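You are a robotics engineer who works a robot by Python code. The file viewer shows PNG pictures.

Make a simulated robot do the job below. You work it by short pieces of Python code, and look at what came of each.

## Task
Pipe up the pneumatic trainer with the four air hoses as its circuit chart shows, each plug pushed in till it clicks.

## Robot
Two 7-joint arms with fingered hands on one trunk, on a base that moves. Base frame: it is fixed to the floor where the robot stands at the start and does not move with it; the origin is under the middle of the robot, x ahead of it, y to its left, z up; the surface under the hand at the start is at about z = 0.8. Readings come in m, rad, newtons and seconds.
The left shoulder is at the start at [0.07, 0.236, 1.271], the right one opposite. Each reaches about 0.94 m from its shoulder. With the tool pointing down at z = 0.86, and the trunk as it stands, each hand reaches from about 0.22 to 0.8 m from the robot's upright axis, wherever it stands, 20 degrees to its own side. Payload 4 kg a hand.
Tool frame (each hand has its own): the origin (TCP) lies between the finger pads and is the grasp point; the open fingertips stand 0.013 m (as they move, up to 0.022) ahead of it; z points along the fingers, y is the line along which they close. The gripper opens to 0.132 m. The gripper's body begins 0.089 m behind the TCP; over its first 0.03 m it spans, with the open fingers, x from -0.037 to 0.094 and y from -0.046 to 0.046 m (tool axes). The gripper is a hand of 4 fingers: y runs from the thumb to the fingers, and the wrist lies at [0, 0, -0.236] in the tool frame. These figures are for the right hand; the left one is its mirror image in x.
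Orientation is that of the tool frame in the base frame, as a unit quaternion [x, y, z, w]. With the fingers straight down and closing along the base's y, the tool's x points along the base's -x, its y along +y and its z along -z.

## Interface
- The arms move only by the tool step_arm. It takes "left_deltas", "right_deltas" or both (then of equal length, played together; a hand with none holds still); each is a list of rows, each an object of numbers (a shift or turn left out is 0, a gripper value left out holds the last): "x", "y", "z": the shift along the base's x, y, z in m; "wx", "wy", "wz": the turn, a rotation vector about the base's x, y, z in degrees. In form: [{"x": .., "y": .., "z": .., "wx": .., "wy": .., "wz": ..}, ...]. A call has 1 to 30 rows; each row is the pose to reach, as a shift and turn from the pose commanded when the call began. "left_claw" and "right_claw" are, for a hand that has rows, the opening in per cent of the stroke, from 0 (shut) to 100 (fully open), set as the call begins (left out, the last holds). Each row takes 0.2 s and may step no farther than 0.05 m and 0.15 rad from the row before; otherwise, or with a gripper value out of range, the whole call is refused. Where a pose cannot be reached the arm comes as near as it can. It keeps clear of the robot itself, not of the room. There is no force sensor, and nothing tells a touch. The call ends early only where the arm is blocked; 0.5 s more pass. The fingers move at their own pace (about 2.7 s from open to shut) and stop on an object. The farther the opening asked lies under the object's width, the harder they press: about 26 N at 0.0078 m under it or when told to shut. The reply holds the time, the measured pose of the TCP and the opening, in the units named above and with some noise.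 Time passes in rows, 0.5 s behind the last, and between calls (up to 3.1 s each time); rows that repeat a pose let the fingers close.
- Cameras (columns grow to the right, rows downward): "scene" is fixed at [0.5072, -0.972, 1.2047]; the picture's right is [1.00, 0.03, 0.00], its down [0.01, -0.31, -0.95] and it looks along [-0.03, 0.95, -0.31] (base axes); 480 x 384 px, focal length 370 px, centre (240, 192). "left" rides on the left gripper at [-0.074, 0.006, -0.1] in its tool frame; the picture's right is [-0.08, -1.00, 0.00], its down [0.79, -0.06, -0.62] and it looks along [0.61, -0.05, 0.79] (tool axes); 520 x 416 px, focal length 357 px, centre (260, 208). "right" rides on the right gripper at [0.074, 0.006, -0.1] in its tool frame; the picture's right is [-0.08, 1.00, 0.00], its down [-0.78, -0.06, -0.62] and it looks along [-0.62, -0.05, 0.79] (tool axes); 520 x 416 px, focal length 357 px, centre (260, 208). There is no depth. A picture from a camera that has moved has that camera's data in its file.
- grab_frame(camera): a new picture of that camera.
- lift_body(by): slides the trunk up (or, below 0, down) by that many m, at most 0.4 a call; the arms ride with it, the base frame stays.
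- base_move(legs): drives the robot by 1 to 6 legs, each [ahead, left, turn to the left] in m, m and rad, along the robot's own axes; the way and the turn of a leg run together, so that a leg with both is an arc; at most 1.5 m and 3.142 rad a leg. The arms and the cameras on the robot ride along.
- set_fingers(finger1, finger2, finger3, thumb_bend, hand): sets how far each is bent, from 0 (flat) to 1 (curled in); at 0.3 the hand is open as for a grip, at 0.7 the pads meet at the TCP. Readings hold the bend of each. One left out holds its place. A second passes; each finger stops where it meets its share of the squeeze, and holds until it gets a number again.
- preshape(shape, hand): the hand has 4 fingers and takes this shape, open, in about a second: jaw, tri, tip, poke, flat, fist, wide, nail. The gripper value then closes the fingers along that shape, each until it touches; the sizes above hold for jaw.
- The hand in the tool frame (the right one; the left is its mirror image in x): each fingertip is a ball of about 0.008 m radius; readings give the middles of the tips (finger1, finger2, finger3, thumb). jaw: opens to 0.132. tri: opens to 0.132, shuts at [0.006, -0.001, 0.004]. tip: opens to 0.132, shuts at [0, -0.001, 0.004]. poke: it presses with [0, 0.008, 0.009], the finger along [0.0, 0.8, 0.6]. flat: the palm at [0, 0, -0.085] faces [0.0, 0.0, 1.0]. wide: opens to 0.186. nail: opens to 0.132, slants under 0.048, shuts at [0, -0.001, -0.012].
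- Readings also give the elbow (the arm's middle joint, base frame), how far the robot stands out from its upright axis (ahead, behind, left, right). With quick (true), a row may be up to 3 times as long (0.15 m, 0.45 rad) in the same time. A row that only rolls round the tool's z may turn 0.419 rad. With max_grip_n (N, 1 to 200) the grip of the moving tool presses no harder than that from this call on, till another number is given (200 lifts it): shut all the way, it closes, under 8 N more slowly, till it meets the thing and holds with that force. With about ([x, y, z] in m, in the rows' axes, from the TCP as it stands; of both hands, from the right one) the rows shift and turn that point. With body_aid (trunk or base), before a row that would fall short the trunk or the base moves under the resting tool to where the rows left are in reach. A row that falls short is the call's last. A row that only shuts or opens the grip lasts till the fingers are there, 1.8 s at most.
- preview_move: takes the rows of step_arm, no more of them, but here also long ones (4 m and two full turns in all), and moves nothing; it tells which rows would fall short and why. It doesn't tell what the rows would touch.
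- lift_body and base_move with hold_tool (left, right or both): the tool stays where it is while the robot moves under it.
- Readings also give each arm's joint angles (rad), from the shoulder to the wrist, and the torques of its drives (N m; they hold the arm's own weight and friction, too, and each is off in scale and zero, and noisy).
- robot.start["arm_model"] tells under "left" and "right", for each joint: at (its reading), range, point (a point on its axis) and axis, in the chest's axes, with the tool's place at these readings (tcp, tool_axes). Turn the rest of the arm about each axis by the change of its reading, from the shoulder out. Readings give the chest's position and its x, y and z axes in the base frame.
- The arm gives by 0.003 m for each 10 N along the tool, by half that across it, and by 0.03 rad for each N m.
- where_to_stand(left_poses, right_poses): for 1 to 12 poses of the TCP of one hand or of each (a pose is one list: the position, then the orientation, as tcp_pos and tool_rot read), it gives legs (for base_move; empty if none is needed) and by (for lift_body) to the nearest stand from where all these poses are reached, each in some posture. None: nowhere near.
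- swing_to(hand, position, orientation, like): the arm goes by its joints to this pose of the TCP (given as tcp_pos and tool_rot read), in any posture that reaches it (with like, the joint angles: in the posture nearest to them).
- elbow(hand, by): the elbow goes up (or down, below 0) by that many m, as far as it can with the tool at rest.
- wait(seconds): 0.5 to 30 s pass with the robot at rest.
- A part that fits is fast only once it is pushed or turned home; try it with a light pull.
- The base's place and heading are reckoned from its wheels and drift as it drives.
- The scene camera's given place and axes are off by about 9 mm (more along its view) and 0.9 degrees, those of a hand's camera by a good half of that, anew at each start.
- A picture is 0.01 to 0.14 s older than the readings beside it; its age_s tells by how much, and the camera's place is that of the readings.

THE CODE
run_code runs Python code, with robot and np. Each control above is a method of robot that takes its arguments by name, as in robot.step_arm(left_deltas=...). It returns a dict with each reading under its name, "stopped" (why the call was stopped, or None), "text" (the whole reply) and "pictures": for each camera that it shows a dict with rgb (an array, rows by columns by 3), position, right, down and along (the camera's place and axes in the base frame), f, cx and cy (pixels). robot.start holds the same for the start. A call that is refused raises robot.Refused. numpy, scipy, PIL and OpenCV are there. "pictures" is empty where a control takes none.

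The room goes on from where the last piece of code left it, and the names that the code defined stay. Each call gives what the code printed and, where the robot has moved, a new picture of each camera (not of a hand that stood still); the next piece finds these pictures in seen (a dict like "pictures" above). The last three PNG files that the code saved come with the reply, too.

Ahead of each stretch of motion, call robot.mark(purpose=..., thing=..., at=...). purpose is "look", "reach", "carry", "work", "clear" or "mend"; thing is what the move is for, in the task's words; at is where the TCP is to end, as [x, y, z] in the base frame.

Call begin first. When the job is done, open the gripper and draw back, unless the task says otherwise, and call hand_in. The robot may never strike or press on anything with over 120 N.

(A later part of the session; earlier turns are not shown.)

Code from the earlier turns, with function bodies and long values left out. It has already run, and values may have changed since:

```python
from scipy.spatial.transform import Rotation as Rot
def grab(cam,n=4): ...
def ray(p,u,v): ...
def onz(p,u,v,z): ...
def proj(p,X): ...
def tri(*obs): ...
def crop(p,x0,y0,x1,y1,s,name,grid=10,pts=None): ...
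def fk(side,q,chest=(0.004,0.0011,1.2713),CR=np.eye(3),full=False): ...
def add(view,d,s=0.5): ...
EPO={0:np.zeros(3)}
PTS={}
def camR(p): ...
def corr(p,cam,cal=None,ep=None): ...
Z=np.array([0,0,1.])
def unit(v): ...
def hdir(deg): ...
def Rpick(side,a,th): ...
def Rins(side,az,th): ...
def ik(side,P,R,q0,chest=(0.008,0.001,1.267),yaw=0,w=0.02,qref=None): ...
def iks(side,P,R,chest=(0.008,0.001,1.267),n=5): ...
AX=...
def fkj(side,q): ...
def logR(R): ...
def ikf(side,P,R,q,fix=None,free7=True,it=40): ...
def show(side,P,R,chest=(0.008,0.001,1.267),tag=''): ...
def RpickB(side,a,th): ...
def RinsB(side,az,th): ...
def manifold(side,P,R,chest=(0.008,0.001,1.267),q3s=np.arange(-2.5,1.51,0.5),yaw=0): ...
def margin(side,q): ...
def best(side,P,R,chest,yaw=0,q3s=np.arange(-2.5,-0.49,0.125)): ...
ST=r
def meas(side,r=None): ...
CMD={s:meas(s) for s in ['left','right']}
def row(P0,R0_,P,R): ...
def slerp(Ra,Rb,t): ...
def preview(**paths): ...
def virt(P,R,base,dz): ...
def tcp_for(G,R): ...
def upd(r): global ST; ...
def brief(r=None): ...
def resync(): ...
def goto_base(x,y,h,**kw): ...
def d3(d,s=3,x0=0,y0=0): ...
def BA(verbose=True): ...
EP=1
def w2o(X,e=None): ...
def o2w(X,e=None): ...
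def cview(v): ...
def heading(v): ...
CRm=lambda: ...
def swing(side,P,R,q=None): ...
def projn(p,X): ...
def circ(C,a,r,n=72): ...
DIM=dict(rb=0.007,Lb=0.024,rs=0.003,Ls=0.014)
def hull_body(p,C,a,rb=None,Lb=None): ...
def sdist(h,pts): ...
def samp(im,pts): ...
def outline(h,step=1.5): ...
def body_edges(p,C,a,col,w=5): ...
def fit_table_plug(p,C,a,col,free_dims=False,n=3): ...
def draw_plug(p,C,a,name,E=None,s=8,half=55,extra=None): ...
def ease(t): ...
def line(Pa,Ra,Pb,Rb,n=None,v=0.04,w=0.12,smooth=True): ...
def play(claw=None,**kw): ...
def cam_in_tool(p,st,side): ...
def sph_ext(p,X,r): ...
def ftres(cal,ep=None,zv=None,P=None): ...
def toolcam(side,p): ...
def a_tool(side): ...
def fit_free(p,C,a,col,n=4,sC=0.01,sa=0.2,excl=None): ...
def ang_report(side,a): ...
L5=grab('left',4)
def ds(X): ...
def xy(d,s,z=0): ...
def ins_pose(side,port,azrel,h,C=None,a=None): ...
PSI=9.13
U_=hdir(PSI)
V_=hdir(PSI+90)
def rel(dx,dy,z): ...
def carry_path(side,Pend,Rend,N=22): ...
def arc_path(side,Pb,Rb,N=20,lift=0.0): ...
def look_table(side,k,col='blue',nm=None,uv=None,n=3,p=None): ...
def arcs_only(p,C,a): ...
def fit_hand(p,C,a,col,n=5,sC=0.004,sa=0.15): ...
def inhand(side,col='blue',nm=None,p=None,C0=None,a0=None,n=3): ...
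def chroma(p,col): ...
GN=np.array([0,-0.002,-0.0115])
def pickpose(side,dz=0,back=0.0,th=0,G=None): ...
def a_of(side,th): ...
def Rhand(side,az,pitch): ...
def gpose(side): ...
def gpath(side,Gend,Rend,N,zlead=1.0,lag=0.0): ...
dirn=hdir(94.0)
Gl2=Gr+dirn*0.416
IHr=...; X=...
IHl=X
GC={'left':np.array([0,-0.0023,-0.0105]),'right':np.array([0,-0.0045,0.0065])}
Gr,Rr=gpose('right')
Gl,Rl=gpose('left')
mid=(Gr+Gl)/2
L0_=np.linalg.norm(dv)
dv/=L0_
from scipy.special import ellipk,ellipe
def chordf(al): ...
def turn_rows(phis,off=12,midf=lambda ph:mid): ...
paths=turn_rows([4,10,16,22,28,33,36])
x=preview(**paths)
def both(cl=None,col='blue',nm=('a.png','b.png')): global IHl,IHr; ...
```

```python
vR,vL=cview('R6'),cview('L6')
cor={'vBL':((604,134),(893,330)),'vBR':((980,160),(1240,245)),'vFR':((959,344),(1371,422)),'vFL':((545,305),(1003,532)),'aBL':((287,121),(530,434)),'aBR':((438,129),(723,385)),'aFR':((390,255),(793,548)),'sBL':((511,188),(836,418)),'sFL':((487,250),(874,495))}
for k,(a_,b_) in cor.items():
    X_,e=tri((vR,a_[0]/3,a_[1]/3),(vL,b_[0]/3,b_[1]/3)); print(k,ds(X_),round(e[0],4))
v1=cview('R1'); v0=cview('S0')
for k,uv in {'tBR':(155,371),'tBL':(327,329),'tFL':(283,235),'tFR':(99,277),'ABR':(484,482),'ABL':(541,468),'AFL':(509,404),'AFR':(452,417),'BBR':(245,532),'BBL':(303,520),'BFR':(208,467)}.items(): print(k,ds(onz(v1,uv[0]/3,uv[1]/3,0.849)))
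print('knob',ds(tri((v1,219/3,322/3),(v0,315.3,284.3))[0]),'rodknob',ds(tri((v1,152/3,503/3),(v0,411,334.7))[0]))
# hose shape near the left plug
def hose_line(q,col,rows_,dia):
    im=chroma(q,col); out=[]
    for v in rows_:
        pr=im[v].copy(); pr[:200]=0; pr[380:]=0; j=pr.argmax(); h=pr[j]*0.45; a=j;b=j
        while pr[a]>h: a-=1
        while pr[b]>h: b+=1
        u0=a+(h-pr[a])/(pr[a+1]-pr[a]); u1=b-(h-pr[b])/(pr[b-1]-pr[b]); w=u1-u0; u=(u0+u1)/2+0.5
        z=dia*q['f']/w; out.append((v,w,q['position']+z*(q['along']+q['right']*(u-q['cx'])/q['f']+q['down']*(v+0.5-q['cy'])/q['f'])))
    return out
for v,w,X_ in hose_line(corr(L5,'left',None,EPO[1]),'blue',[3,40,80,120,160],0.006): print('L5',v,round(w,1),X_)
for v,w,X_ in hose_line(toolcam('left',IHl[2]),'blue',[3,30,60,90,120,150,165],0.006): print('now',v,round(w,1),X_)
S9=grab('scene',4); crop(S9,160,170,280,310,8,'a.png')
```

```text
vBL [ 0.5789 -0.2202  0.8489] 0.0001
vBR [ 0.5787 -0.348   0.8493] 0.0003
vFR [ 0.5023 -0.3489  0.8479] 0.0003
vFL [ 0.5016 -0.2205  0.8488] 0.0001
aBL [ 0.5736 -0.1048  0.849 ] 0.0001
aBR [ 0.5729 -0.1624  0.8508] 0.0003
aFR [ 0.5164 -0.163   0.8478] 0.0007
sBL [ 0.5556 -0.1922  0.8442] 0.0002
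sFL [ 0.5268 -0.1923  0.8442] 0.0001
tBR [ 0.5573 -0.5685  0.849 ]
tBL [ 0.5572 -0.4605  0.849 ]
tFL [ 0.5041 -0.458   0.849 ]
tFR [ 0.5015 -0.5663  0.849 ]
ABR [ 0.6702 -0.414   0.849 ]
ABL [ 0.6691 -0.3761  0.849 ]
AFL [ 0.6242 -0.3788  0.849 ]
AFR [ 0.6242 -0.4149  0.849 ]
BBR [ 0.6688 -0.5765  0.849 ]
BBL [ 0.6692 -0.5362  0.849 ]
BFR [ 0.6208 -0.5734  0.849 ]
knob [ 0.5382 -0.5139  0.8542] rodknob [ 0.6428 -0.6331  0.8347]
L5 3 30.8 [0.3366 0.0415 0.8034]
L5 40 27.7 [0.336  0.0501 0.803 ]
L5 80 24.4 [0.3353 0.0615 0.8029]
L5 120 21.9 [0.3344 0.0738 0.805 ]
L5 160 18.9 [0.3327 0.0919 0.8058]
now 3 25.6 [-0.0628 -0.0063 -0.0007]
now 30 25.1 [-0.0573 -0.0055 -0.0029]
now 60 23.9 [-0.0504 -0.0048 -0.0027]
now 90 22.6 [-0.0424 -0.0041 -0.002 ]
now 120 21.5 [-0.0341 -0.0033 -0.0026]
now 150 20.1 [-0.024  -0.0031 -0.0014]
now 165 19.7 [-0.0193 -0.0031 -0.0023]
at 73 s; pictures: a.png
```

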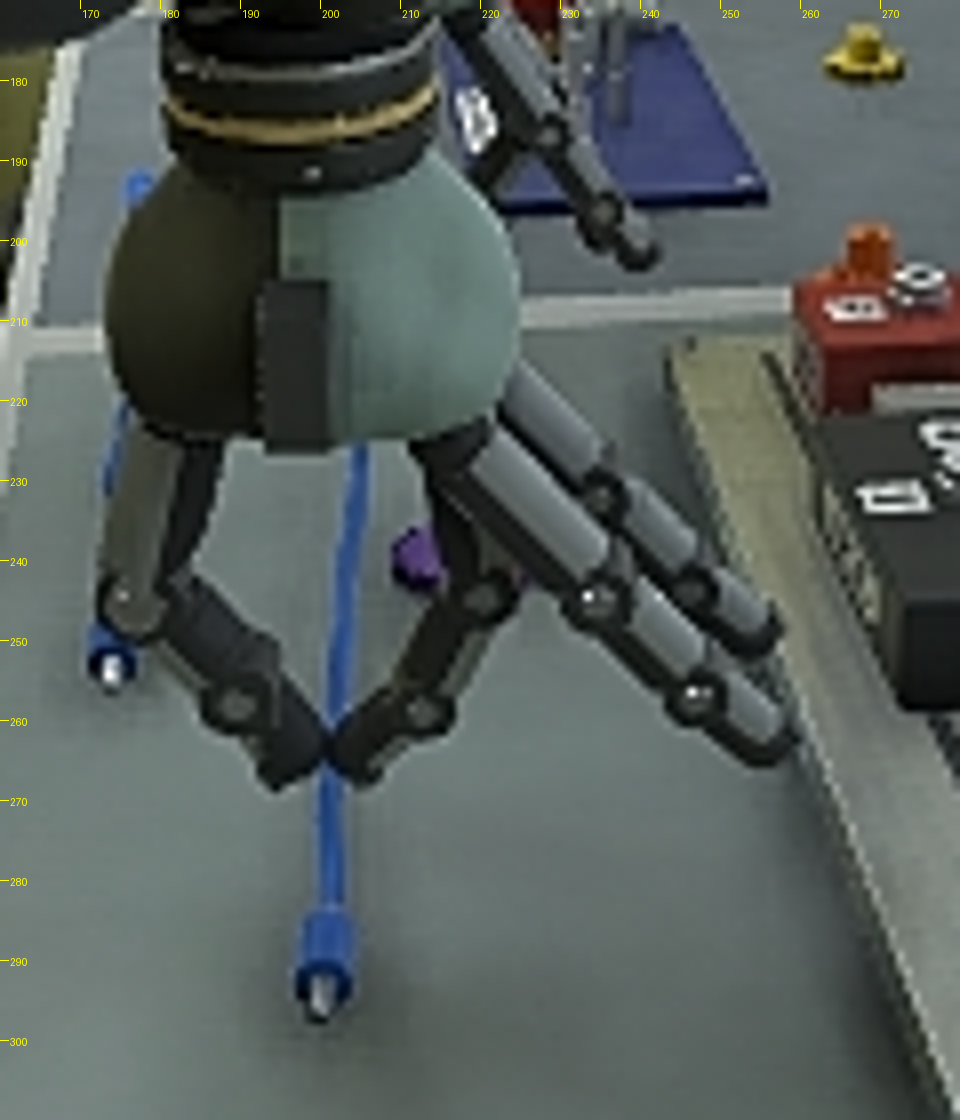

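```python
robot.mark(purpose='mend',thing='blue hose, right plug',at=[0.408,-0.36,0.80])
r=upd(robot.preshape(shape='nail',hand='right'))
PTS['b2n']=onz(cview('S0'),200.6,288.5,0.808); AX['b2n']=hdir(-87); print(PTS['b2n'])
C,a,p=look_table('right','b2n',nm='a.png'); PTS['b2n']=C; AX['b2n']=a
P,R=pickpose('right',0.028,0.005)
pr=line(*CMD['right'],P,R,n=9); print(P-CMD['right'][0]); print(preview(right=pr)['text'].split('\n')[0])
r=play(claw={'right':20,'left':0},right=pr,left=[CMD['left']],max_grip_n=12); brief(); print(r['left_fingertips'],r['right_fingertips'])
IHl=inhand('left',nm='b.png',C0=IHl[0],a0=IHl[1])
p=grab('right',3); Ct,at,E,e=fit_free(toolcam('right',p),GN+[-0.005,0,0.028],a_of('right',0),'blue'); print(Ct,ang_report('right',at),e)
```

```text
[ 0.4075 -0.3656  0.808 ]
b2n [ 0.4075 -0.3679  0.808 ] ds [ 0.344  -0.4279  0.808 ] head -86.0 res 0.03 n 83/85
[-0.0009 -0.0122 -0.035 ]
every row is in reach
t 76.1 base [-0.1199, -0.1556, 0.106] trunk [-0.934, 0.006]
left [0.3789 0.0442 0.8408] err mm [-0.4 -0.6 -0.2] deg [-0.    0.05  0.1 ] w 0.0067 q [ 0.28  0.01 -0.06  1.24 -0.96 -1.47  1.  ] elb [0.05 0.1  1.13]
right [ 0.4088 -0.3636  0.8249] err mm [ 0.1 -1.   0.4] deg [0.08 0.08 0.02] w 0.0303 q [ 0.24  0.15  0.06  1.24 -1.02 -1.42  0.94] elb [ 0.09 -0.42  1.13]
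[[-0.0231, 0.0841, 0.0019], [0.0004, 0.0105, -0.0114], [0.0223, 0.0767, 0.0028], [0.0006, -0.0151, -0.0121]] [[0.0225, 0.1025, -0.0113], [-0.0001, 0.0212, -0.0114], [-0.023, 0.0982, -0.0079], [0.0003, -0.0259, -0.0134]]
left C [-0.     -0.0025 -0.005 ] lean -0.8 side 0.4 res 0.07 45 px [266.8 219.6] tip px [260.3 272.1]
[-0.002  -0.0038  0.0147] lean 2.4 side -0.1 0.05115274960475347
at 76 s; pictures: scene, right, a.png, b.png
```

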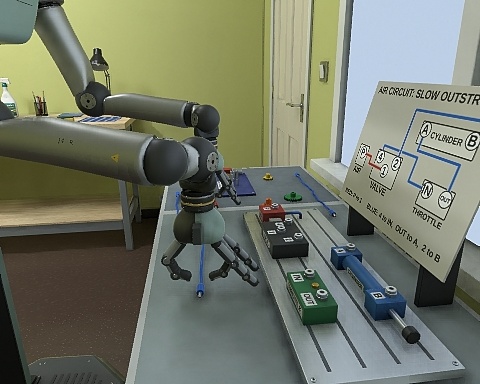

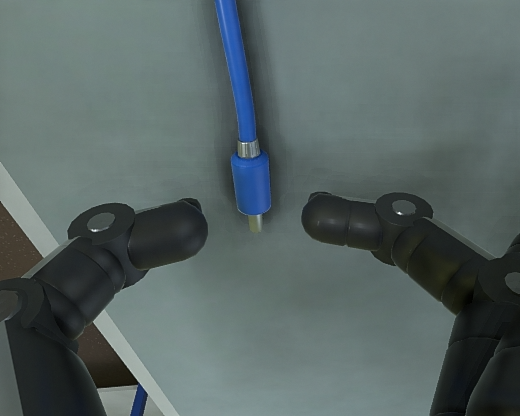

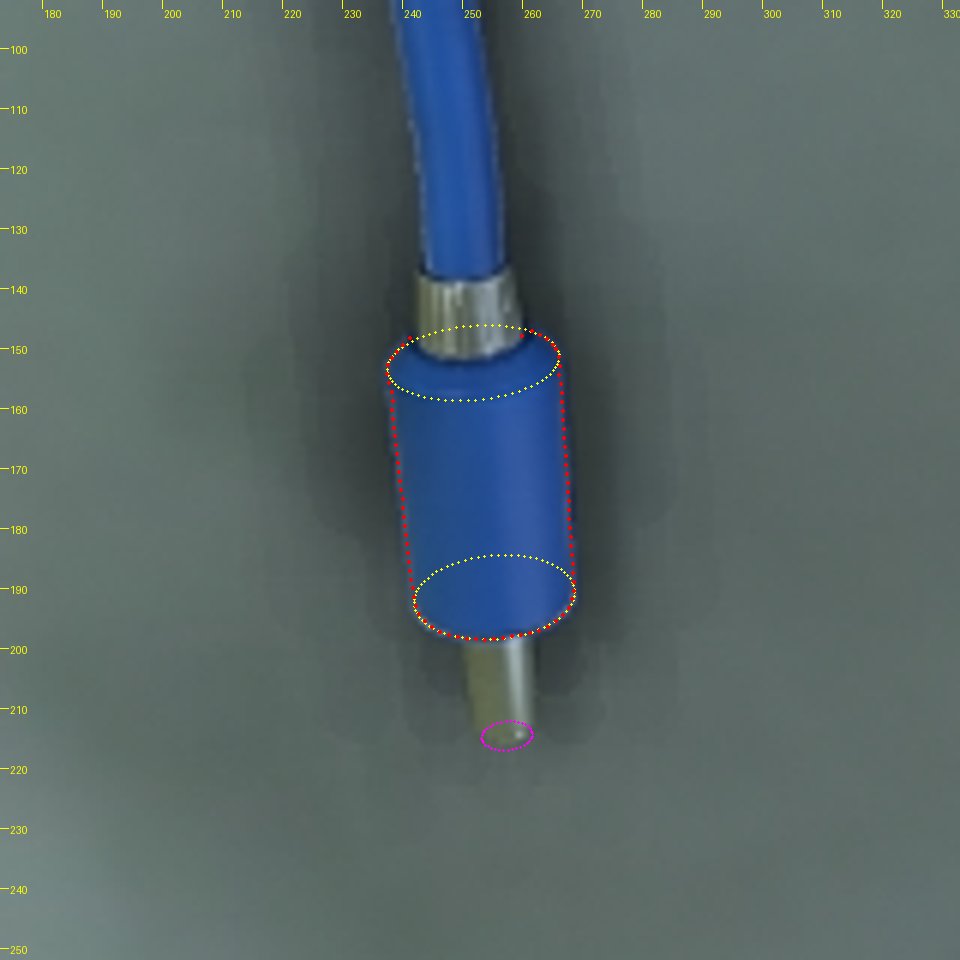

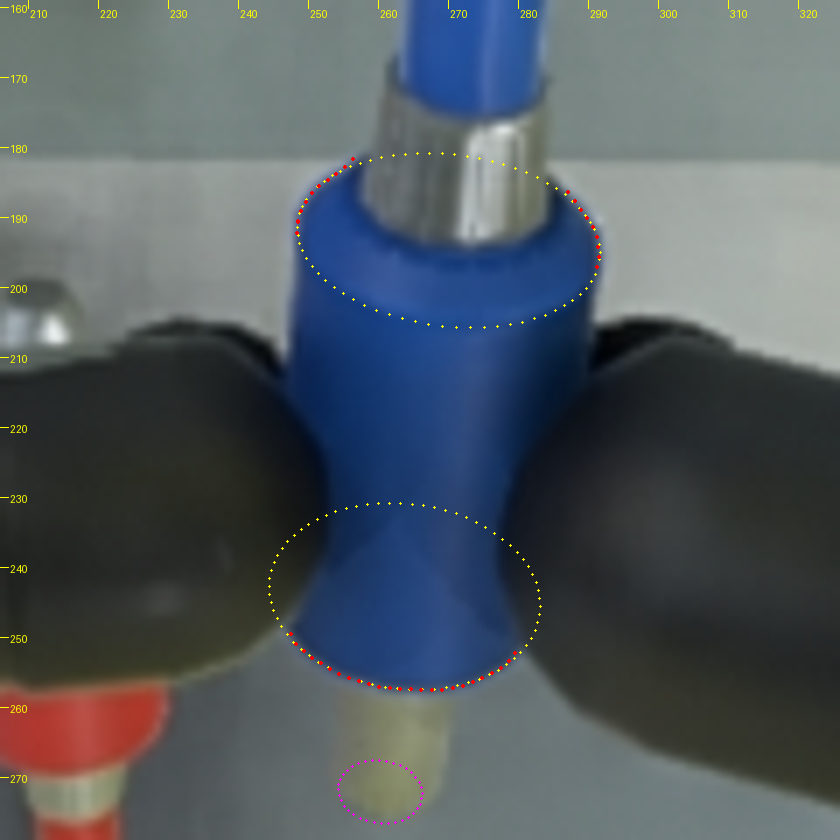

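```python
P,R=CMD['right']; tgt=np.array([-0.005,-0.0025,-0.0072]); Pn=P+R@(Ct-tgt); print(Pn-P)
r=play(right=line(P,R,Pn,R,n=4))
p=grab('right',2); Ct,at,E,e=fit_free(toolcam('right',p),tgt,a_of('right',0),'blue'); print(Ct,ang_report('right',at),e, r['right_fingertips'])
r=play(claw={'right':0},right=[(Pn,R)]*6,max_grip_n=7); print(r['right_fingertips'],r['right_gripper_width'],r['right_bend'])
IHr=inhand('right',nm='a.png',C0=Ct,a0=at)
robot.mark(purpose='carry',thing='blue hose to A and OUT',at=(Pn+0.018*Z).tolist())
r=play(right=[(Pn+0.006*Z,R),(Pn+0.013*Z,R),(Pn+0.020*Z,R)]); brief(); print(r['right_fingertips'],r['right_bend'])
both(nm=('b.png','c.png'))
```

```text
[-0.0015  0.0029 -0.0219]
[-0.0049 -0.0024 -0.0068] lean 1.9 side -0.1 0.06381228058620536 [[0.0225, 0.1025, -0.0113], [-0.0001, 0.0212, -0.0114], [-0.023, 0.0982, -0.0079], [0.0004, -0.0235, -0.0121]]
[[0.0226, 0.0899, -0.0024], [-0.0005, 0.0101, -0.0111], [-0.0232, 0.0902, -0.0022], [0.0, -0.015, -0.0129]] 0.006 [0.13, 0.74, 0.13, 0.56]
right C [-0.0051 -0.0032 -0.0066] lean 1.9 side 0.1 res 0.06 47 px [254.1 224.5] tip px [259.4 272.3]
t 80.6 base [-0.1199, -0.1556, 0.106] trunk [-0.934, 0.006]
left [0.3788 0.0444 0.841 ] err mm [-0.5 -0.4 -0. ] deg [0.24 0.14 0.03] w 0.0064 q [ 0.28  0.01 -0.06  1.24 -0.96 -1.47  1.  ] elb [0.05 0.1  1.13]
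right [ 0.4069 -0.3608  0.8215] err mm [-0.3 -1.1 -1.1] deg [-0.08  0.08  0.02] w 0.006 q [ 0.23  0.15  0.05  1.25 -1.   -1.41  0.94] elb [ 0.09 -0.42  1.13]
[[0.0231, 0.0825, 0.0024], [-0.0005, 0.0101, -0.0111], [-0.0227, 0.0842, 0.0015], [0.0, -0.015, -0.0129]] [0.22, 0.74, 0.18, 0.56]
left C [-0.0001 -0.0022 -0.005 ] lean -0.8 side 0.4 res 0.06 44 45 px [266.1 219.4] axis base [-0.08   0.996 -0.038]
right C [-0.005  -0.0032 -0.0066] lean 2.0 side 0.1 res 0.05 47 48 px [254.1 224.5] axis base [ 0.07  -0.997 -0.034]
at 81 s; pictures: scene, right, a.png, b.png, c.png
```

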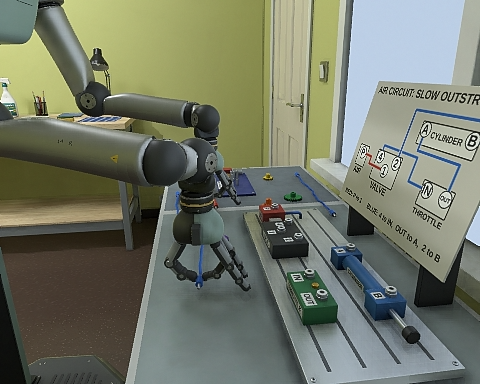

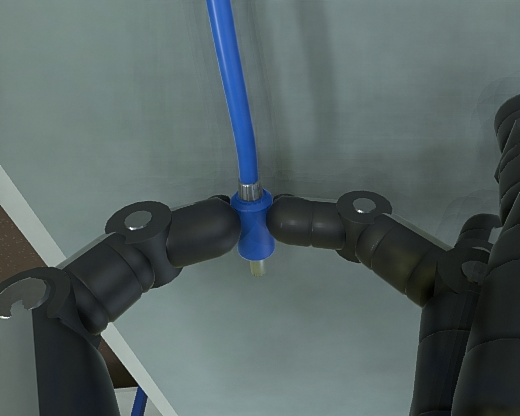

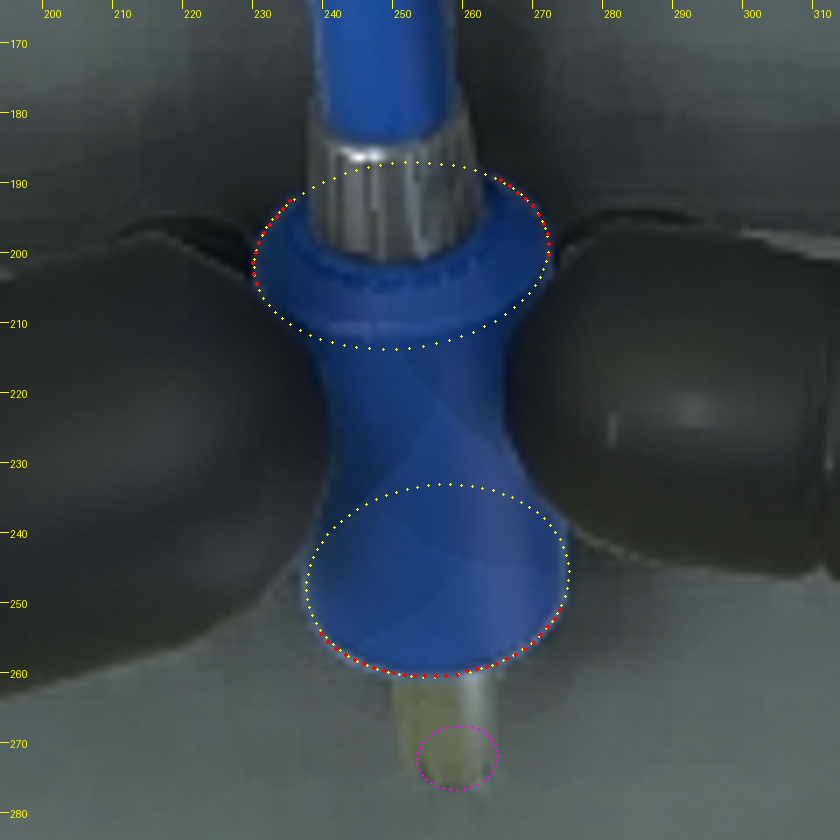

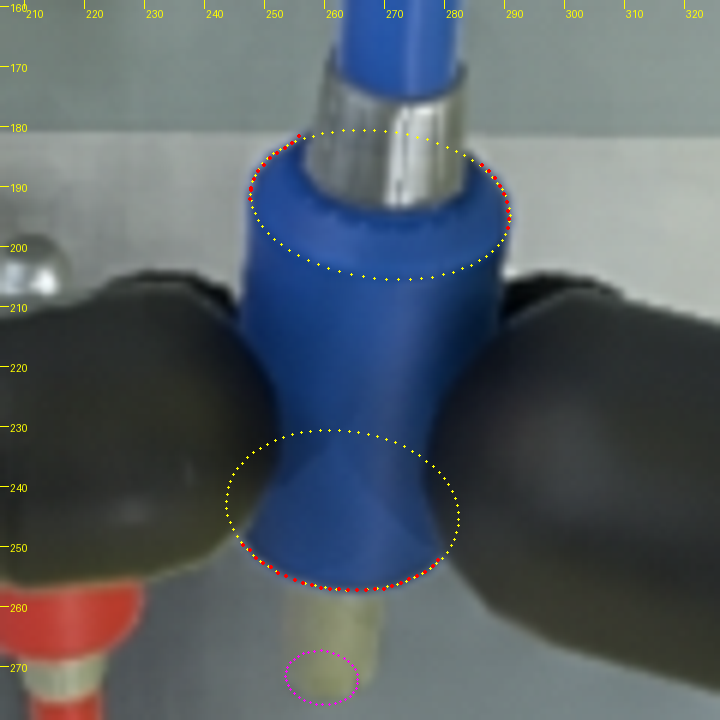

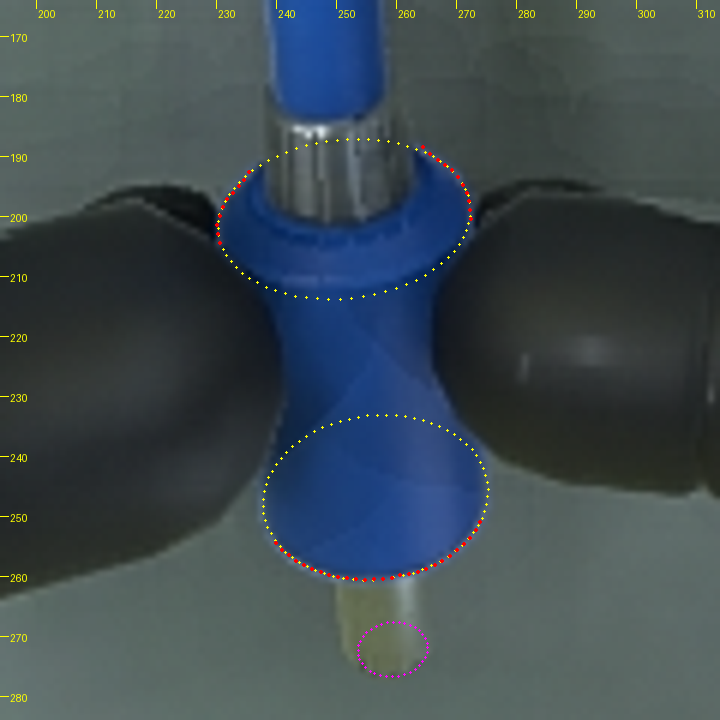

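```python
def seg(a,b,r0,r1=None,n=6):
    r1=r0 if r1 is None else r1
    return [(*(np.array(a)+(np.array(b)-np.array(a))*t),r0+(r1-r0)*t) for t in np.linspace(0,1,n)]
def hand_spheres(side,idle=(0.083,0.002),opened=0.0):
    S=[];o=opened
    f=(0.102-idle[0])/0.019
    pip=(0.059-0.007*f,-0.045+0.005*f); dip=(0.082-0.012*f,-0.022+0.008*f)
    for x in [0.023,-0.023]:
        S+=seg((x,0.022,-0.085),(x,*pip),0.0095,0.009)+seg((x,*pip),(x,*dip),0.009)+seg((x,*dip),(x,*idle),0.0085,0.008)
    S+=seg((0,0.022,-0.085),(0,0.052+o*.5,-0.035),0.0095)+seg((0,0.052+o*.5,-0.035),(0,0.033+o,-0.014),0.009)+seg((0,0.033+o,-0.014),(0,0.011+o,-0.011),0.0085)
    S+=seg((0,-0.035,-0.085),(0,-0.062-o*.5,-0.035),0.011)+seg((0,-0.062-o*.5,-0.035),(0,-0.038-o,-0.015),0.0105)+seg((0,-0.038-o,-0.015),(0,-0.015-o,-0.013),0.0095)
    for y in [-0.012,0,0.012]:
        for z in [-0.10,-0.115]: S.append((0,y,z,0.037))
    for y in [-0.025,0,0.025]: S.append((-0.024,y,-0.094,0.013))
    S+=seg((0,0,-0.14),(0,0,-0.2),0.034)+[(0,0,-0.236,0.048)]+[(0.078,0.006,-0.105,0.024)]
    S=np.array(S)
    if side=='left': S[:,0]*=-1
    return S
BOX=[(0.502,0.579,-0.349,-0.220,0.849),(0.516,0.574,-0.163,-0.105,0.849),(0.526,0.556,-0.22,-0.192,0.845),(0.502,0.557,-0.568,-0.459,0.849),(0.533,0.544,-0.519,-0.508,0.856),
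     (0.623,0.670,-0.415,-0.377,0.849),(0.622,0.670,-0.576,-0.536,0.849),(0.632,0.660,-0.54,-0.41,0.848),(0.633,0.653,-0.645,-0.576,0.844),(0.476,0.692,-0.68,-0.065,0.817),(0.57,0.615,-0.138,-0.128,0.838),(0.23,0.81,-0.754,0.5,0.801),(0.371,0.421,-0.233,-0.183,0.822),(0.752,0.80,-0.245,-0.225,0.95),(0.718,0.77,-0.54,-0.52,0.89)]
PORTS=['P','4','1','2','IN','OUT','A','B']
def clearance(side,P,R,plugs=(),own=None,**kw):
    S=hand_spheres(side,**kw); X=S[:,:3]@R.T+P; D=np.c_[X@U_,X@V_,X[:,2]]; best=(9,None)
    def upd_(d,name):
        nonlocal best
        d=d-S[:,3]; i=d.argmin()
        if d[i]<best[0]: best=(d[i],name,i)
    for j,(d0,d1,s0,s1,z1) in enumerate(BOX):
        q=np.c_[np.maximum(d0-D[:,0],D[:,0]-d1),np.maximum(s0-D[:,1],D[:,1]-s1),D[:,2]-z1]
        upd_(np.linalg.norm(np.maximum(q,0),axis=1)+np.minimum(q.max(1),0),'box%d'%j)
    for k in PORTS:
        if k==own: continue
        c=ds(PTS[k]); rr=np.hypot(D[:,0]-c[0],D[:,1]-c[1])
        for r_,z1 in [(0.0095,0.861)]+([(0.007,0.884),(0.004,0.93)] if k in plugs else []):
            q=np.c_[rr-r_,D[:,2]-z1]; upd_(np.linalg.norm(np.maximum(q,0),axis=1)+np.minimum(q.max(1),0),k)
    up=np.array([np.sin(0.3),0,np.cos(0.3)]); nn=np.array([np.cos(0.3),0,-np.sin(0.3)]); E=D-[0.718,0,0.886]
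    q=np.c_[np.maximum(-(E@nn),E@nn-0.006),-(E@up),np.maximum(D[:,1]+0.162,-0.583-D[:,1])]; upd_(np.linalg.norm(np.maximum(q,0),axis=1)+np.minimum(q.max(1),0),'chart')
    return best
def port_pose(side,port,az,pitch,back,h=0.0):
    R=Rhand(side,PSI+az,pitch); G=np.array([0,-0.0028,-0.006])
    return PTS[port]+Z*(0.011+back+h)-R@G,R
def scan(side,port,plugs,back,azs,pitches=(0,5,10,15),**kw):
    print(side,port,'plugs',plugs,'back',back,kw); print('   az ',' '.join('%5d'%a for a in azs))
    for pt in pitches: print('   p%2d'%pt,' '.join('%5.1f'%(1000*clearance(side,*port_pose(side,port,a,pt,back),plugs,port,**kw)[0]) for a in azs))
azL=list(range(-80,41,10)); azR=list(range(-40,81,10))
scan('left','A',(),0.0,azL); scan('right','OUT',('A',),0.005,azR)
scan('left','2',('A','OUT'),0.005,azL); scan('right','B',('A','OUT'),0.005,azR)
scan('left','4',('A','OUT','2','B'),0.005,azL); scan('right','IN',('A','OUT','2','B'),0.005,azR);scan('left','IN',('A','OUT','2','B'),0.005,azL)
scan('left','P',('4','2'),0.005,azL); scan('right','1',('4','2','IN','A'),0.005,azR)
```

```text
left A plugs () back 0.0 {}
   az    -80   -70   -60   -50   -40   -30   -20   -10     0    10    20    30    40
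   p 0 -11.8 -20.9 -23.2 -24.9 -26.2 -26.2 -23.9 -11.3   1.1   6.1  -7.8 -18.6 -23.2
   p 5 -12.0 -10.8 -10.0 -15.2 -16.7 -16.7 -15.4  -6.0   5.8  10.1   0.4  -8.1 -11.4
   p10 -11.8 -11.4  -9.7 -10.4  -7.8  -8.0  -6.6   1.1   7.9  11.0   8.9   2.7   0.2
   p15 -11.5 -10.7 -10.7 -10.4  -7.2   0.1   0.2   5.2  11.5  13.2  13.5  11.6   7.7
right OUT plugs ('A',) back 0.005 {}
   az    -40   -30   -20   -10     0    10    20    30    40    50    60    70    80
   p 0   3.7   4.7   4.7   7.0  10.6  12.4  15.1  17.2  17.2  16.6   2.3  -3.2  -3.3
   p 5   8.1   7.3   7.3   8.9  11.3  13.1  15.7  18.0  18.0  18.0   3.9  -3.7  -3.9
   p10  10.9   9.6   9.1  10.6  12.1  13.8  16.2  18.8  18.8  18.8   5.8  -3.9  -4.3
   p15  13.4  11.4  10.9  12.2  12.8  14.4  16.8  19.4  19.6  19.6   7.7  -3.7  -4.5
left 2 plugs ('A', 'OUT') back 0.005 {}
   az    -80   -70   -60   -50   -40   -30   -20   -10     0    10    20    30    40
   p 0 -21.4 -18.4  -9.4  -9.4  -9.4  -8.9  -4.8  -5.0 -12.0 -10.5  -4.5  -4.4  -4.4
   p 5 -13.2 -13.5  -6.3  -1.6  -1.8  -2.7  -3.6  -5.5 -13.6  -8.4  -4.0  -4.0  -4.0
   p10  -5.1  -5.7  -4.8  -1.9   0.4  -1.1  -2.6  -6.6 -14.6  -6.4  -4.4  -4.4  -4.4
   p15   2.8   2.1   0.1   0.2   1.3  -0.0  -2.6  -7.7 -15.7  -4.7  -4.7  -4.7  -4.7
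right B plugs ('A', 'OUT') back 0.005 {}
   az    -40   -30   -20   -10     0    10    20    30    40    50    60    70    80
   p 0 -17.5 -18.4 -26.3 -38.9 -38.2 -26.3  -7.4   0.5   0.4   0.3  -4.4  -8.7 -10.8
   p 5  -6.8  -7.1 -26.0 -35.5 -34.9 -26.0  -7.3   3.4   4.4   5.0  -1.4 -10.6 -10.5
   p10   2.0  -5.2 -23.1 -34.3 -33.7 -23.0  -5.3   6.0   8.0   9.4  -2.6 -10.0 -10.3
   p15  11.2  -4.6 -22.7 -32.3 -31.7 -22.4  -4.5   8.5  10.9   8.1  -3.8  -9.9 -10.3
left 4 plugs ('A', 'OUT', '2', 'B') back 0.005 {}
   az    -80   -70   -60   -50   -40   -30   -20   -10     0    10    20    30    40
   p 0 -21.3 -20.5 -10.2  -9.3  -8.1   4.7   1.0  -3.4  -3.6  -3.5  -3.4  -7.0  -9.3
   p 5 -12.6 -12.0  -4.7  -1.5  -0.6   4.6   0.4  -3.3  -3.9  -3.9  -3.9  -3.7  -1.5
   p10  -4.4  -4.8  -0.8   6.4   7.1   4.5   0.0  -3.4  -4.3  -4.3  -4.3  -3.7   1.0
   p15   3.8   2.6   5.1  10.7   8.6   5.1   0.3  -3.6  -4.6  -4.6  -4.6  -3.3   2.4
right IN plugs ('A', 'OUT', '2', 'B') back 0.005 {}
   az    -40   -30   -20   -10     0    10    20    30    40    50    60    70    80
   p 0   5.8  -3.3  -4.3  -4.3  -7.9 -14.0 -16.3 -15.7 -16.4 -16.5 -13.6 -11.1 -14.9
   p 5   7.1  -3.6  -3.9  -3.9  -6.3 -12.9 -14.5 -13.7 -12.9 -12.9 -11.7 -11.4 -15.2
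   p10   8.6  -2.9  -4.4  -4.4  -5.2 -11.5 -12.8 -14.9 -11.6 -11.5  -9.8 -10.8 -14.4
   p15  10.1  -1.7  -4.6  -4.6  -6.0 -12.3 -12.4 -14.6 -10.7 -10.5 -10.0 -11.2 -15.1
left IN plugs ('A', 'OUT', '2', 'B') back 0.005 {}
   az    -80   -70   -60   -50   -40   -30   -20   -10     0    10    20    30    40
   p 0 -20.3  -4.9   4.6  14.8  16.8  17.2  14.7  12.5   9.4  -0.1 -10.7 -13.7 -13.5
   p 5  -0.3   4.4   9.4  14.4  17.9  17.9  15.3  13.1   9.3  -0.1 -10.8 -13.6 -13.4
   p10   1.9   4.9  10.3  14.2  18.8  18.4  15.9  13.8   9.1  -0.3 -11.1 -13.3 -11.5
   p15   2.2   5.5  11.3  14.3  19.5  18.9  16.4  14.5   8.8  -0.7 -10.8 -10.8  -9.5
left P plugs ('4', '2') back 0.005 {}
   az    -80   -70   -60   -50   -40   -30   -20   -10     0    10    20    30    40
   p 0  13.9  17.1  17.1  17.1  17.1  17.1  17.2  14.2  11.3   9.2   8.7   9.8  -0.7
   p 5  15.6  17.9  17.9  17.9  17.9  17.9  17.9  16.3  13.6  11.6  10.7  11.7   3.2
   p10  16.8  18.7  18.7  18.7  18.7  18.7  18.7  19.0  15.8  14.2  13.0  13.3   9.3
   p15  18.1  19.5  19.5  19.5  19.5  19.5  19.5  19.8  18.5  16.2  14.9  15.1  16.4
right 1 plugs ('4', '2', 'IN', 'A') back 0.005 {}
   az    -40   -30   -20   -10     0    10    20    30    40    50    60    70    80
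   p 0  -5.0   1.2  -4.2  -4.3  -4.3  -4.3  -4.4  -4.5  -4.4 -10.2 -12.9  -5.4 -19.9
   p 5  -5.1   1.8  -3.2  -3.0  -2.5  -2.1  -1.8  -2.6  -3.5 -10.2 -12.8  -5.6  -4.3
   p10  -5.3   1.7  -1.5  -1.6  -0.7   0.1   0.4  -1.3  -3.5 -10.5 -12.6  -5.9  -3.8
   p15  -5.5   1.5  -0.4  -0.2   1.0   2.0   2.1   0.2  -3.8 -10.8 -10.9  -5.3  -6.2
at 81 s; pictures: none, as the robot has not moved
```

```python
def wrap(a): return (a+180)%360-180
def turn_paths(Gl_end,Gr_end,azl,azr,N=26,tw0=0.0,zlead=1.5,pitch=(0,0)):
    GC={'left':IHl[0],'right':IHr[0]}; AT={'left':IHl[1],'right':IHr[1]}
    G0={s:CMD[s][0]+CMD[s][1]@GC[s] for s in GC}; Ge={'left':Gl_end,'right':Gr_end}
    m0=(G0['left']+G0['right'])/2; m1=(Gl_end+Gr_end)/2; v0=G0['left']-G0['right']; v1=Gl_end-Gr_end
    L=np.linalg.norm(v0); h0=heading(v0); h1=heading(v1); c1=np.linalg.norm(v1[:2]); out={'left':[],'right':[]}
    for i in range(1,N+1):
        t=i/N; e=0.3*t+0.7*ease(t); al=90*e; hh=h0+wrap(h1-h0)*e
        c=L*chordf(al)+(c1-L*chordf(90))*e**2
        zf=min(1,t*zlead); zf=0.4*zf+0.6*ease(zf); m=m0+(m1-m0)*np.array([e,e,zf]); dz=v0[2]*(1-zf)+v1[2]*zf
        u=np.clip((t-tw0)/(1-tw0),0,1); u=0.3*u+0.7*ease(u)
        for s,sg,az,pt in [('left',1,azl,pitch[0]),('right',-1,azr,pitch[1])]:
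            def nominal(hh,al,tau):
                R=Rpick(s,sg*hdir(hh),-al); return Rot.from_rotvec(R@a_of(s,0)*np.radians(tau)).as_matrix()@R
            tau1=-wrap(PSI+az-(h1+(180 if s=='left' else 0)))
            Rn=nominal(hh,al,tau1*u)
            E0=nominal(h0,0,0).T@CMD[s][1]; E1=nominal(h1,90,tau1).T@Rhand(s,PSI+az,pt)
            R=Rn@slerp(E0,E1,e)
            out[s].append((m+sg*(hdir(hh)*c+Z*dz)/2-R@GC[s],R))
    return out
def maxstep(side,path):
    pp=[CMD[side]]+list(path)
    return max(np.linalg.norm(b[0]-a[0]) for a,b in zip(pp,pp[1:])).round(3),max(np.linalg.norm(logR(b[1]@a[1].T)) for a,b in zip(pp,pp[1:])).round(3)
for azl,azr,tw0 in [(5,10,0.0),(-10,10,0.0)]:
    paths=turn_paths(xy(0.465,-0.14,0.96),xy(0.37,-0.305,0.96),azl,azr,N=28,tw0=tw0,pitch=(0,2))
    print([maxstep(s,paths[s]) for s in paths]); x=preview(**paths); print(x['text'])
    print([min((P+R@hand_spheres(s)[:,:3].T.T.T.T.T if False else (hand_spheres(s)[:,:3]@R.T+P))[:,2].min() for P,R in paths[s]) for s in paths],[min(clearance(s,P,R)[0] for P,R in paths[s]) for s in paths])
```

```text
[(np.float64(0.011), np.float64(0.118)), (np.float64(0.011), np.float64(0.095))]
every row is in reach
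left fingertips at the last pose, as now bent (base frame): [[0.467, 0.021, 0.983], [0.472, -0.054, 0.96], [0.47, 0.014, 0.937], [0.478, -0.079, 0.96]]
right fingertips at the last pose, as now bent (base frame): [[0.451, -0.32, 0.988], [0.414, -0.256, 0.965], [0.449, -0.323, 0.942], [0.405, -0.233, 0.965]]
[np.float64(0.8427829608968039), np.float64(0.8246846296186197)] [np.float64(0.02883525888457155), np.float64(0.015684629618619612)]
[(np.float64(0.011), np.float64(0.108)), (np.float64(0.011), np.float64(0.095))]
every row is in reach
left fingertips at the last pose, as now bent (base frame): [[0.49, 0.022, 0.983], [0.475, -0.052, 0.96], [0.49, 0.015, 0.937], [0.474, -0.077, 0.96]]
right fingertips at the last pose, as now bent (base frame): [[0.451, -0.32, 0.988], [0.414, -0.256, 0.965], [0.449, -0.323, 0.942], [0.405, -0.233, 0.965]]
[np.float64(0.8424866353391123), np.float64(0.8246846296186197)] [np.float64(0.028600101091735816), np.float64(0.015684629618619612)]
at 81 s; pictures: scene
```

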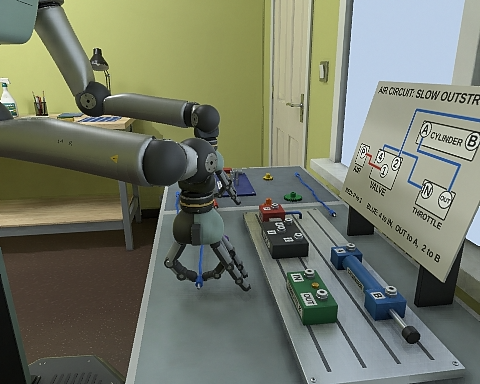

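```python
paths=turn_paths(xy(0.465,-0.14,0.96),xy(0.37,-0.305,0.96),5,10,N=26,tw0=0.0,pitch=(0,2))
robot.mark(purpose='carry',thing='blue hose to A and OUT',at=paths['right'][-1][0].tolist())
r=play(left=paths['left'][:12],right=paths['right'][:12],max_grip_n=10); brief(); both()
```

```text
t 84.9 base [-0.1199, -0.1556, 0.106] trunk [-0.934, 0.006]
left [0.4451 0.0196 0.9295] err mm [ 0.9 -1.5 -0.3] deg [-0.17  0.1   0.18] w 0.0061 q [-0.06 -0.01  0.21  1.49 -0.83 -0.32  0.7 ] elb [-0.07  0.09  1.1 ]
right [ 0.4006 -0.3308  0.9248] err mm [ 0.8 -0.5 -0.8] deg [0.21 0.13 0.01] w 0.006 q [-0.13  0.64 -0.13  1.76 -0.83 -0.35  1.66] elb [-0.01 -0.59  1.17]
left C [ 0.0003 -0.0019 -0.0041] lean -0.2 side -0.3 res 0.09 41 46 px [264.9 218.6] axis base [ 0.105  0.736 -0.669]
right C [-0.0053 -0.0031 -0.0061] lean 2.1 side 0.1 res 0.06 44 45 px [254.2 224.1] axis base [-0.084 -0.746 -0.661]
at 85 s; pictures: scene, right, left, a.png, b.png
```

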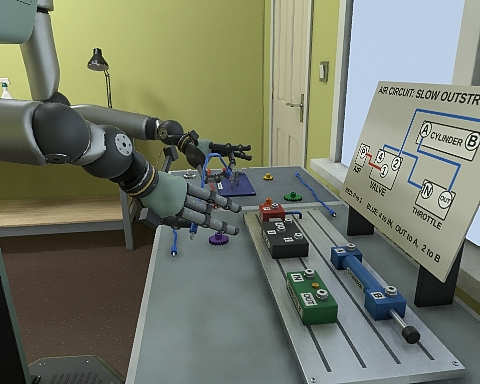

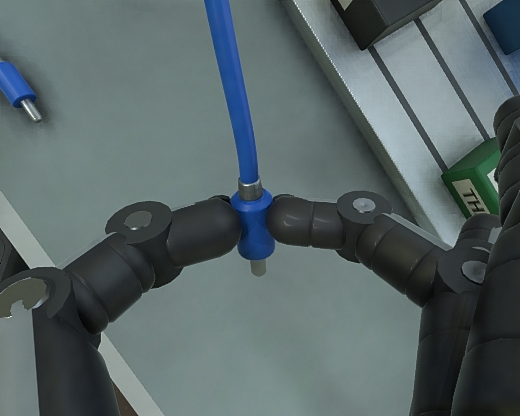

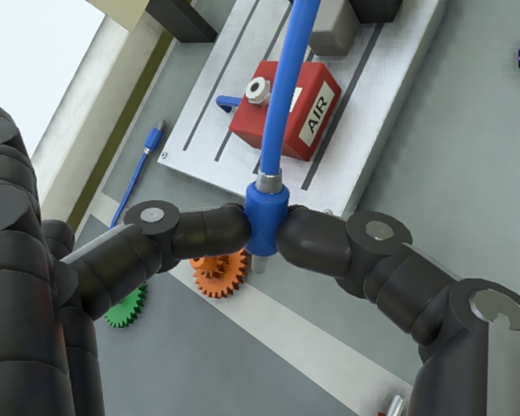

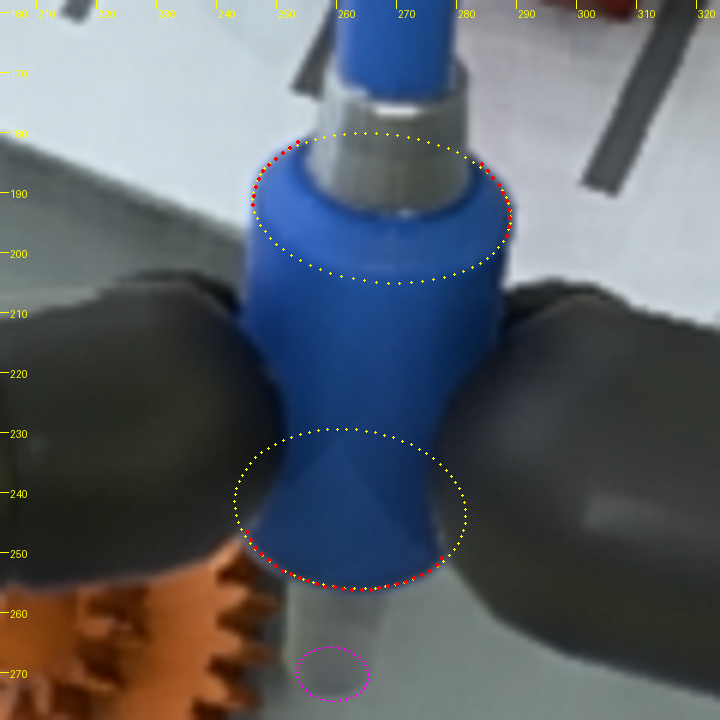

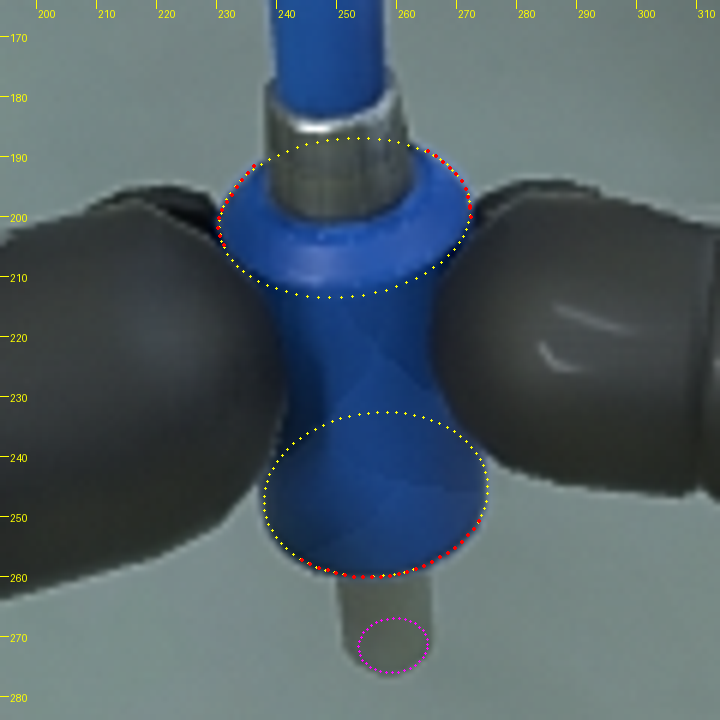

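```python
r=play(left=paths['left'][12:],right=paths['right'][12:],max_grip_n=8); brief(); both()
print(r['stands out'])
```

```text
t 90.8 base [-0.1199, -0.1556, 0.106] trunk [-0.934, 0.006]
left [ 0.4842 -0.0617  0.9602] err mm [-1.5 -0.6  0.3] deg [ 0.05  0.25 -0.07] w 0.0062 q [ 0.22 -0.1  -1.04  0.88  1.16  0.07  2.08] elb [0.02 0.03 1.12]
right [ 0.4213 -0.2432  0.9657] err mm [ 0.1 -0.   0.9] deg [ 0.08  0.07 -0.17] w 0.0058 q [-0.37 -0.01 -0.05  1.61 -0.19  0.29  1.48] elb [-0.12 -0.39  1.12]
left C [-0.0004 -0.0017 -0.0037] lean -0.7 side 1.4 res 0.22 33 42 px [264.7 216.1] axis base [-0.018  0.021 -1.   ]
right C [-0.0049 -0.0033 -0.0061] lean 1.2 side -0.0 res 0.03 40 41 px [253.6 223.3] axis base [-0.013 -0.004 -1.   ]
[0.615, 0.288, 0.298, 0.295]
at 91 s; pictures: scene, right, left, a.png, b.png
```

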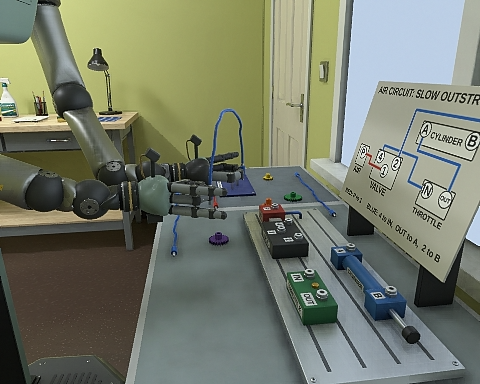

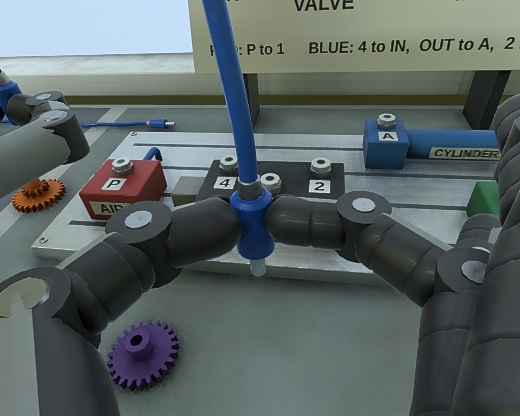

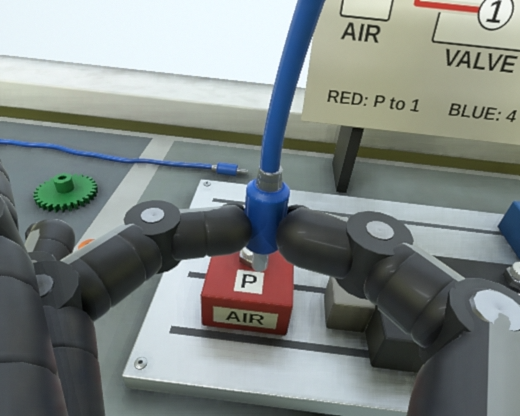

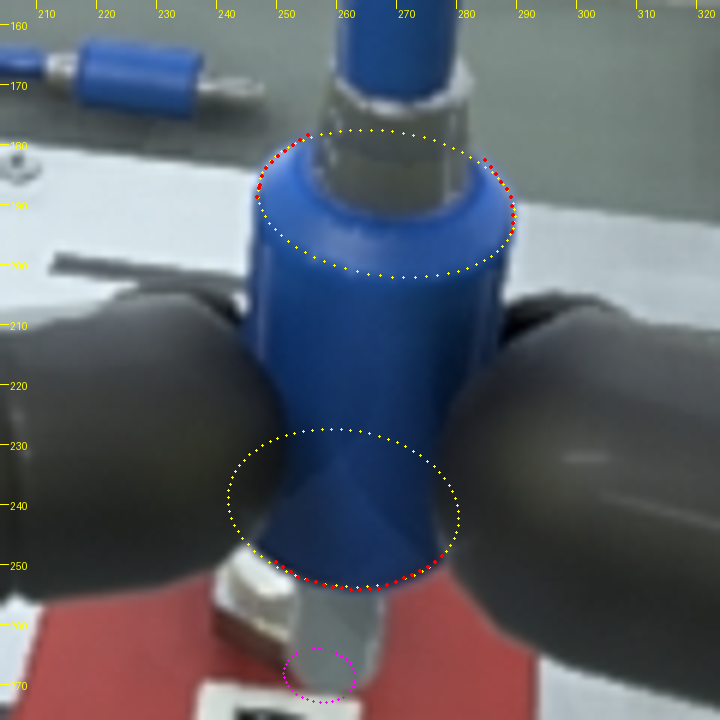

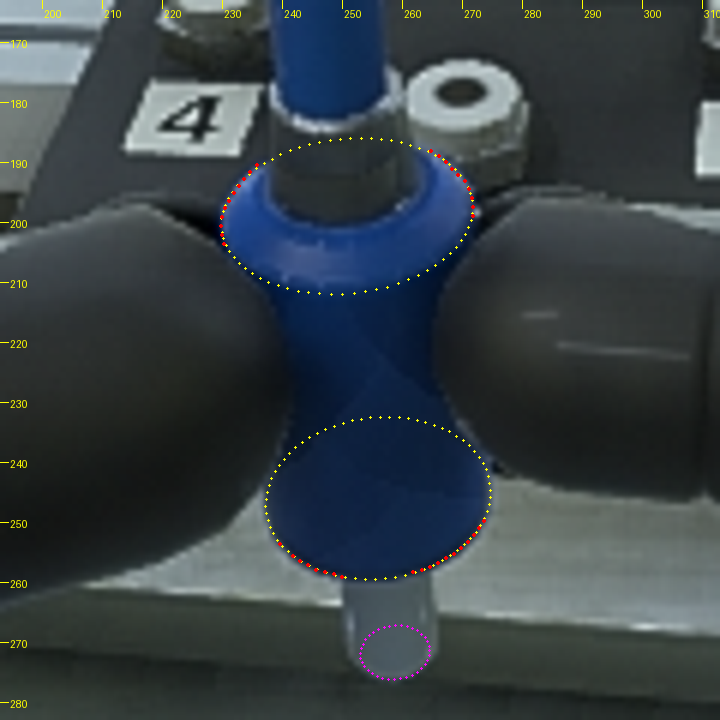

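```python
def virt2(P,R,base,dz=0):
    bx,by,bh=ST['robot x, y, heading']; Rz=Rot.from_rotvec([0,0,bh-base[2]]).as_matrix()
    return Rz@(P-np.array([base[0],base[1],dz]))+np.array([bx,by,0]),Rz@R
def ipose(side,port,az,h,pitch=None):
    C,a=(IHl if side=='left' else IHr)[:2]
    R=Rhand(side,PSI+az-np.degrees(EPO[EP][2]),0); R=Rot.from_rotvec(np.cross(R@a,-Z)).as_matrix()@R
    if pitch is not None: R=Rhand(side,PSI+az-np.degrees(EPO[EP][2]),pitch)
    return w2o(PTS[port])+Z*h-R@(C+a*(DIM['Lb']/2+DIM['Ls'])),R
for d_,s_,hd,dz in [(0.01,-0.42,PSI,0),(0.03,-0.42,PSI-5,0),(0.01,-0.42,PSI,-0.08)]:
    b=(*xy(d_,s_)[:2],np.radians(hd))
    x=preview(left=[virt2(*ipose('left','A',7,h),b,dz) for h in [0.04,-0.017]],right=[virt2(*ipose('right','OUT',10,h),b,dz) for h in [0.04,-0.017]])
    print(d_,s_,hd,dz,x['text'].split('\n')[0:2])
    for side,port,az in [('left','A',7),('right','OUT',10)]:
        for q,e in manifold(side,*ipose(side,port,az,-0.015),(b[0],b[1],1.455+dz),q3s=[-1.0,-0.5,0],yaw=b[2]): print('    ',side,q.round(2),e.round(2))
```

```text
0.01 -0.42 9.13 0 ["left hand would fall short: row 1, 2 (row 1: the arm can't take that pose from this posture; short by 0.012 m and 0.0 rad; the last pose is in reach with the trunk moved by -0.1 m; with body_aid the robot looks for a place from which the rows are in reach)", 'left fingertips at the last pose, as now bent (base frame): [[0.499, 0.027, 0.889], [0.507, -0.052, 0.868], [0.506, 0.015, 0.844], [0.511, -0.076, 0.869]]']
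     right [ 0.04  0.26 -1.    1.02  0.89  0.35  2.26] [ 0.22 -0.7   1.11]
     right [-0.14  0.13 -0.5   1.14  0.4   0.54  1.84] [ 0.16 -0.67  1.11]
     right [-0.2  -0.09  0.    1.15 -0.22  0.57  1.35] [ 0.14 -0.61  1.11]
0.03 -0.42 4.130000000000001 0 ["left hand would fall short: row 2 (row 2: the arm can't take that pose from this posture; short by 0.048 m and 0.0 rad; the last pose is in reach with the trunk moved by -0.1 m; with body_aid the robot looks for a place from which the rows are in reach)", 'left fingertips at the last pose, as now bent (base frame): [[0.461, 0.076, 0.889], [0.476, -0.001, 0.868], [0.469, 0.065, 0.844], [0.482, -0.025, 0.869]]']
     right [ 0.03  0.24 -1.    1.04  0.81  0.4   2.18] [ 0.21 -0.69  1.11]
     right [-0.15  0.1  -0.5   1.14  0.29  0.56  1.75] [ 0.16 -0.66  1.11]
     right [-0.21 -0.13  0.    1.14 -0.33  0.55  1.26] [ 0.14 -0.6   1.11]
0.01 -0.42 9.13 -0.08 ['every row is in reach', 'left fingertips at the last pose, as now bent (base frame): [[0.499, 0.027, 0.969], [0.507, -0.052, 0.948], [0.506, 0.015, 0.924], [0.511, -0.076, 0.949]]']
     left [ 0.35 -0.21 -1.    0.55  1.12  0.14  2.26] [ 0.25 -0.25  1.07]
     left [ 0.19 -0.28 -0.5   0.79  0.76  0.47  1.8 ] [ 0.21 -0.26  1.06]
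     right [-0.02  0.44 -1.    1.46  0.85  0.14  2.09] [ 0.21 -0.76  1.05]
     right [-0.25  0.22 -0.5   1.52  0.38  0.3   1.77] [ 0.13 -0.71  1.04]
     right [-0.34 -0.12  0.    1.53 -0.22  0.33  1.37] [ 0.09 -0.61  1.04]
at 91 s; pictures: scene
```

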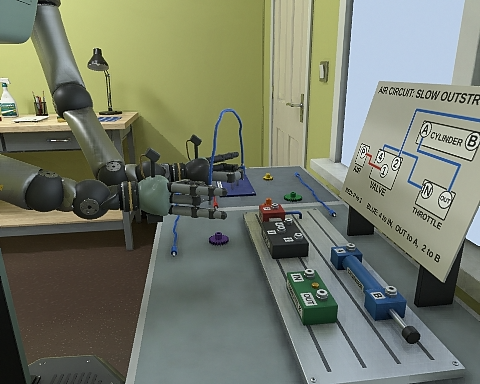

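```python
robot.mark(purpose='carry',thing='blue hose to A and OUT',at=(PTS['A']+0.1*Z).tolist())
b=xy(0.04,-0.42)
r=goto_base(b[0],b[1],np.radians(PSI)); resync(); brief()
EP=2; EPO[2]=EPO[1].copy()
both(nm=(None,None))
```

```text
t 94.7 base [0.1038, -0.4093, 0.154] trunk [-0.934, 0.006]
left [ 0.7039 -0.288   0.9603] err mm [0. 0. 0.] deg [0. 0. 0.] w 0.0062 q [ 0.38 -0.06 -1.44  0.76  1.33 -0.28  2.3 ] elb [ 0.27 -0.2   1.14]
right [ 0.6481 -0.4727  0.9647] err mm [0. 0. 0.] deg [0. 0. 0.] w 0.0058 q [-0.38 -0.01 -0.05  1.61 -0.19  0.29  1.48] elb [ 0.11 -0.64  1.12]
left C [-0.0016 -0.0021 -0.0056] lean 4.6 side -0.5 res 0.11 45 47 px [266. 217.] axis base [ 0.074  0.017 -0.997]
right C [-0.0042 -0.003  -0.0069] lean 3.0 side 1.1 res 0.06 23 24 px [254.3 223.3] axis base [ 0.022 -0.01  -1.   ]
at 95 s; pictures: scene, right, left
```

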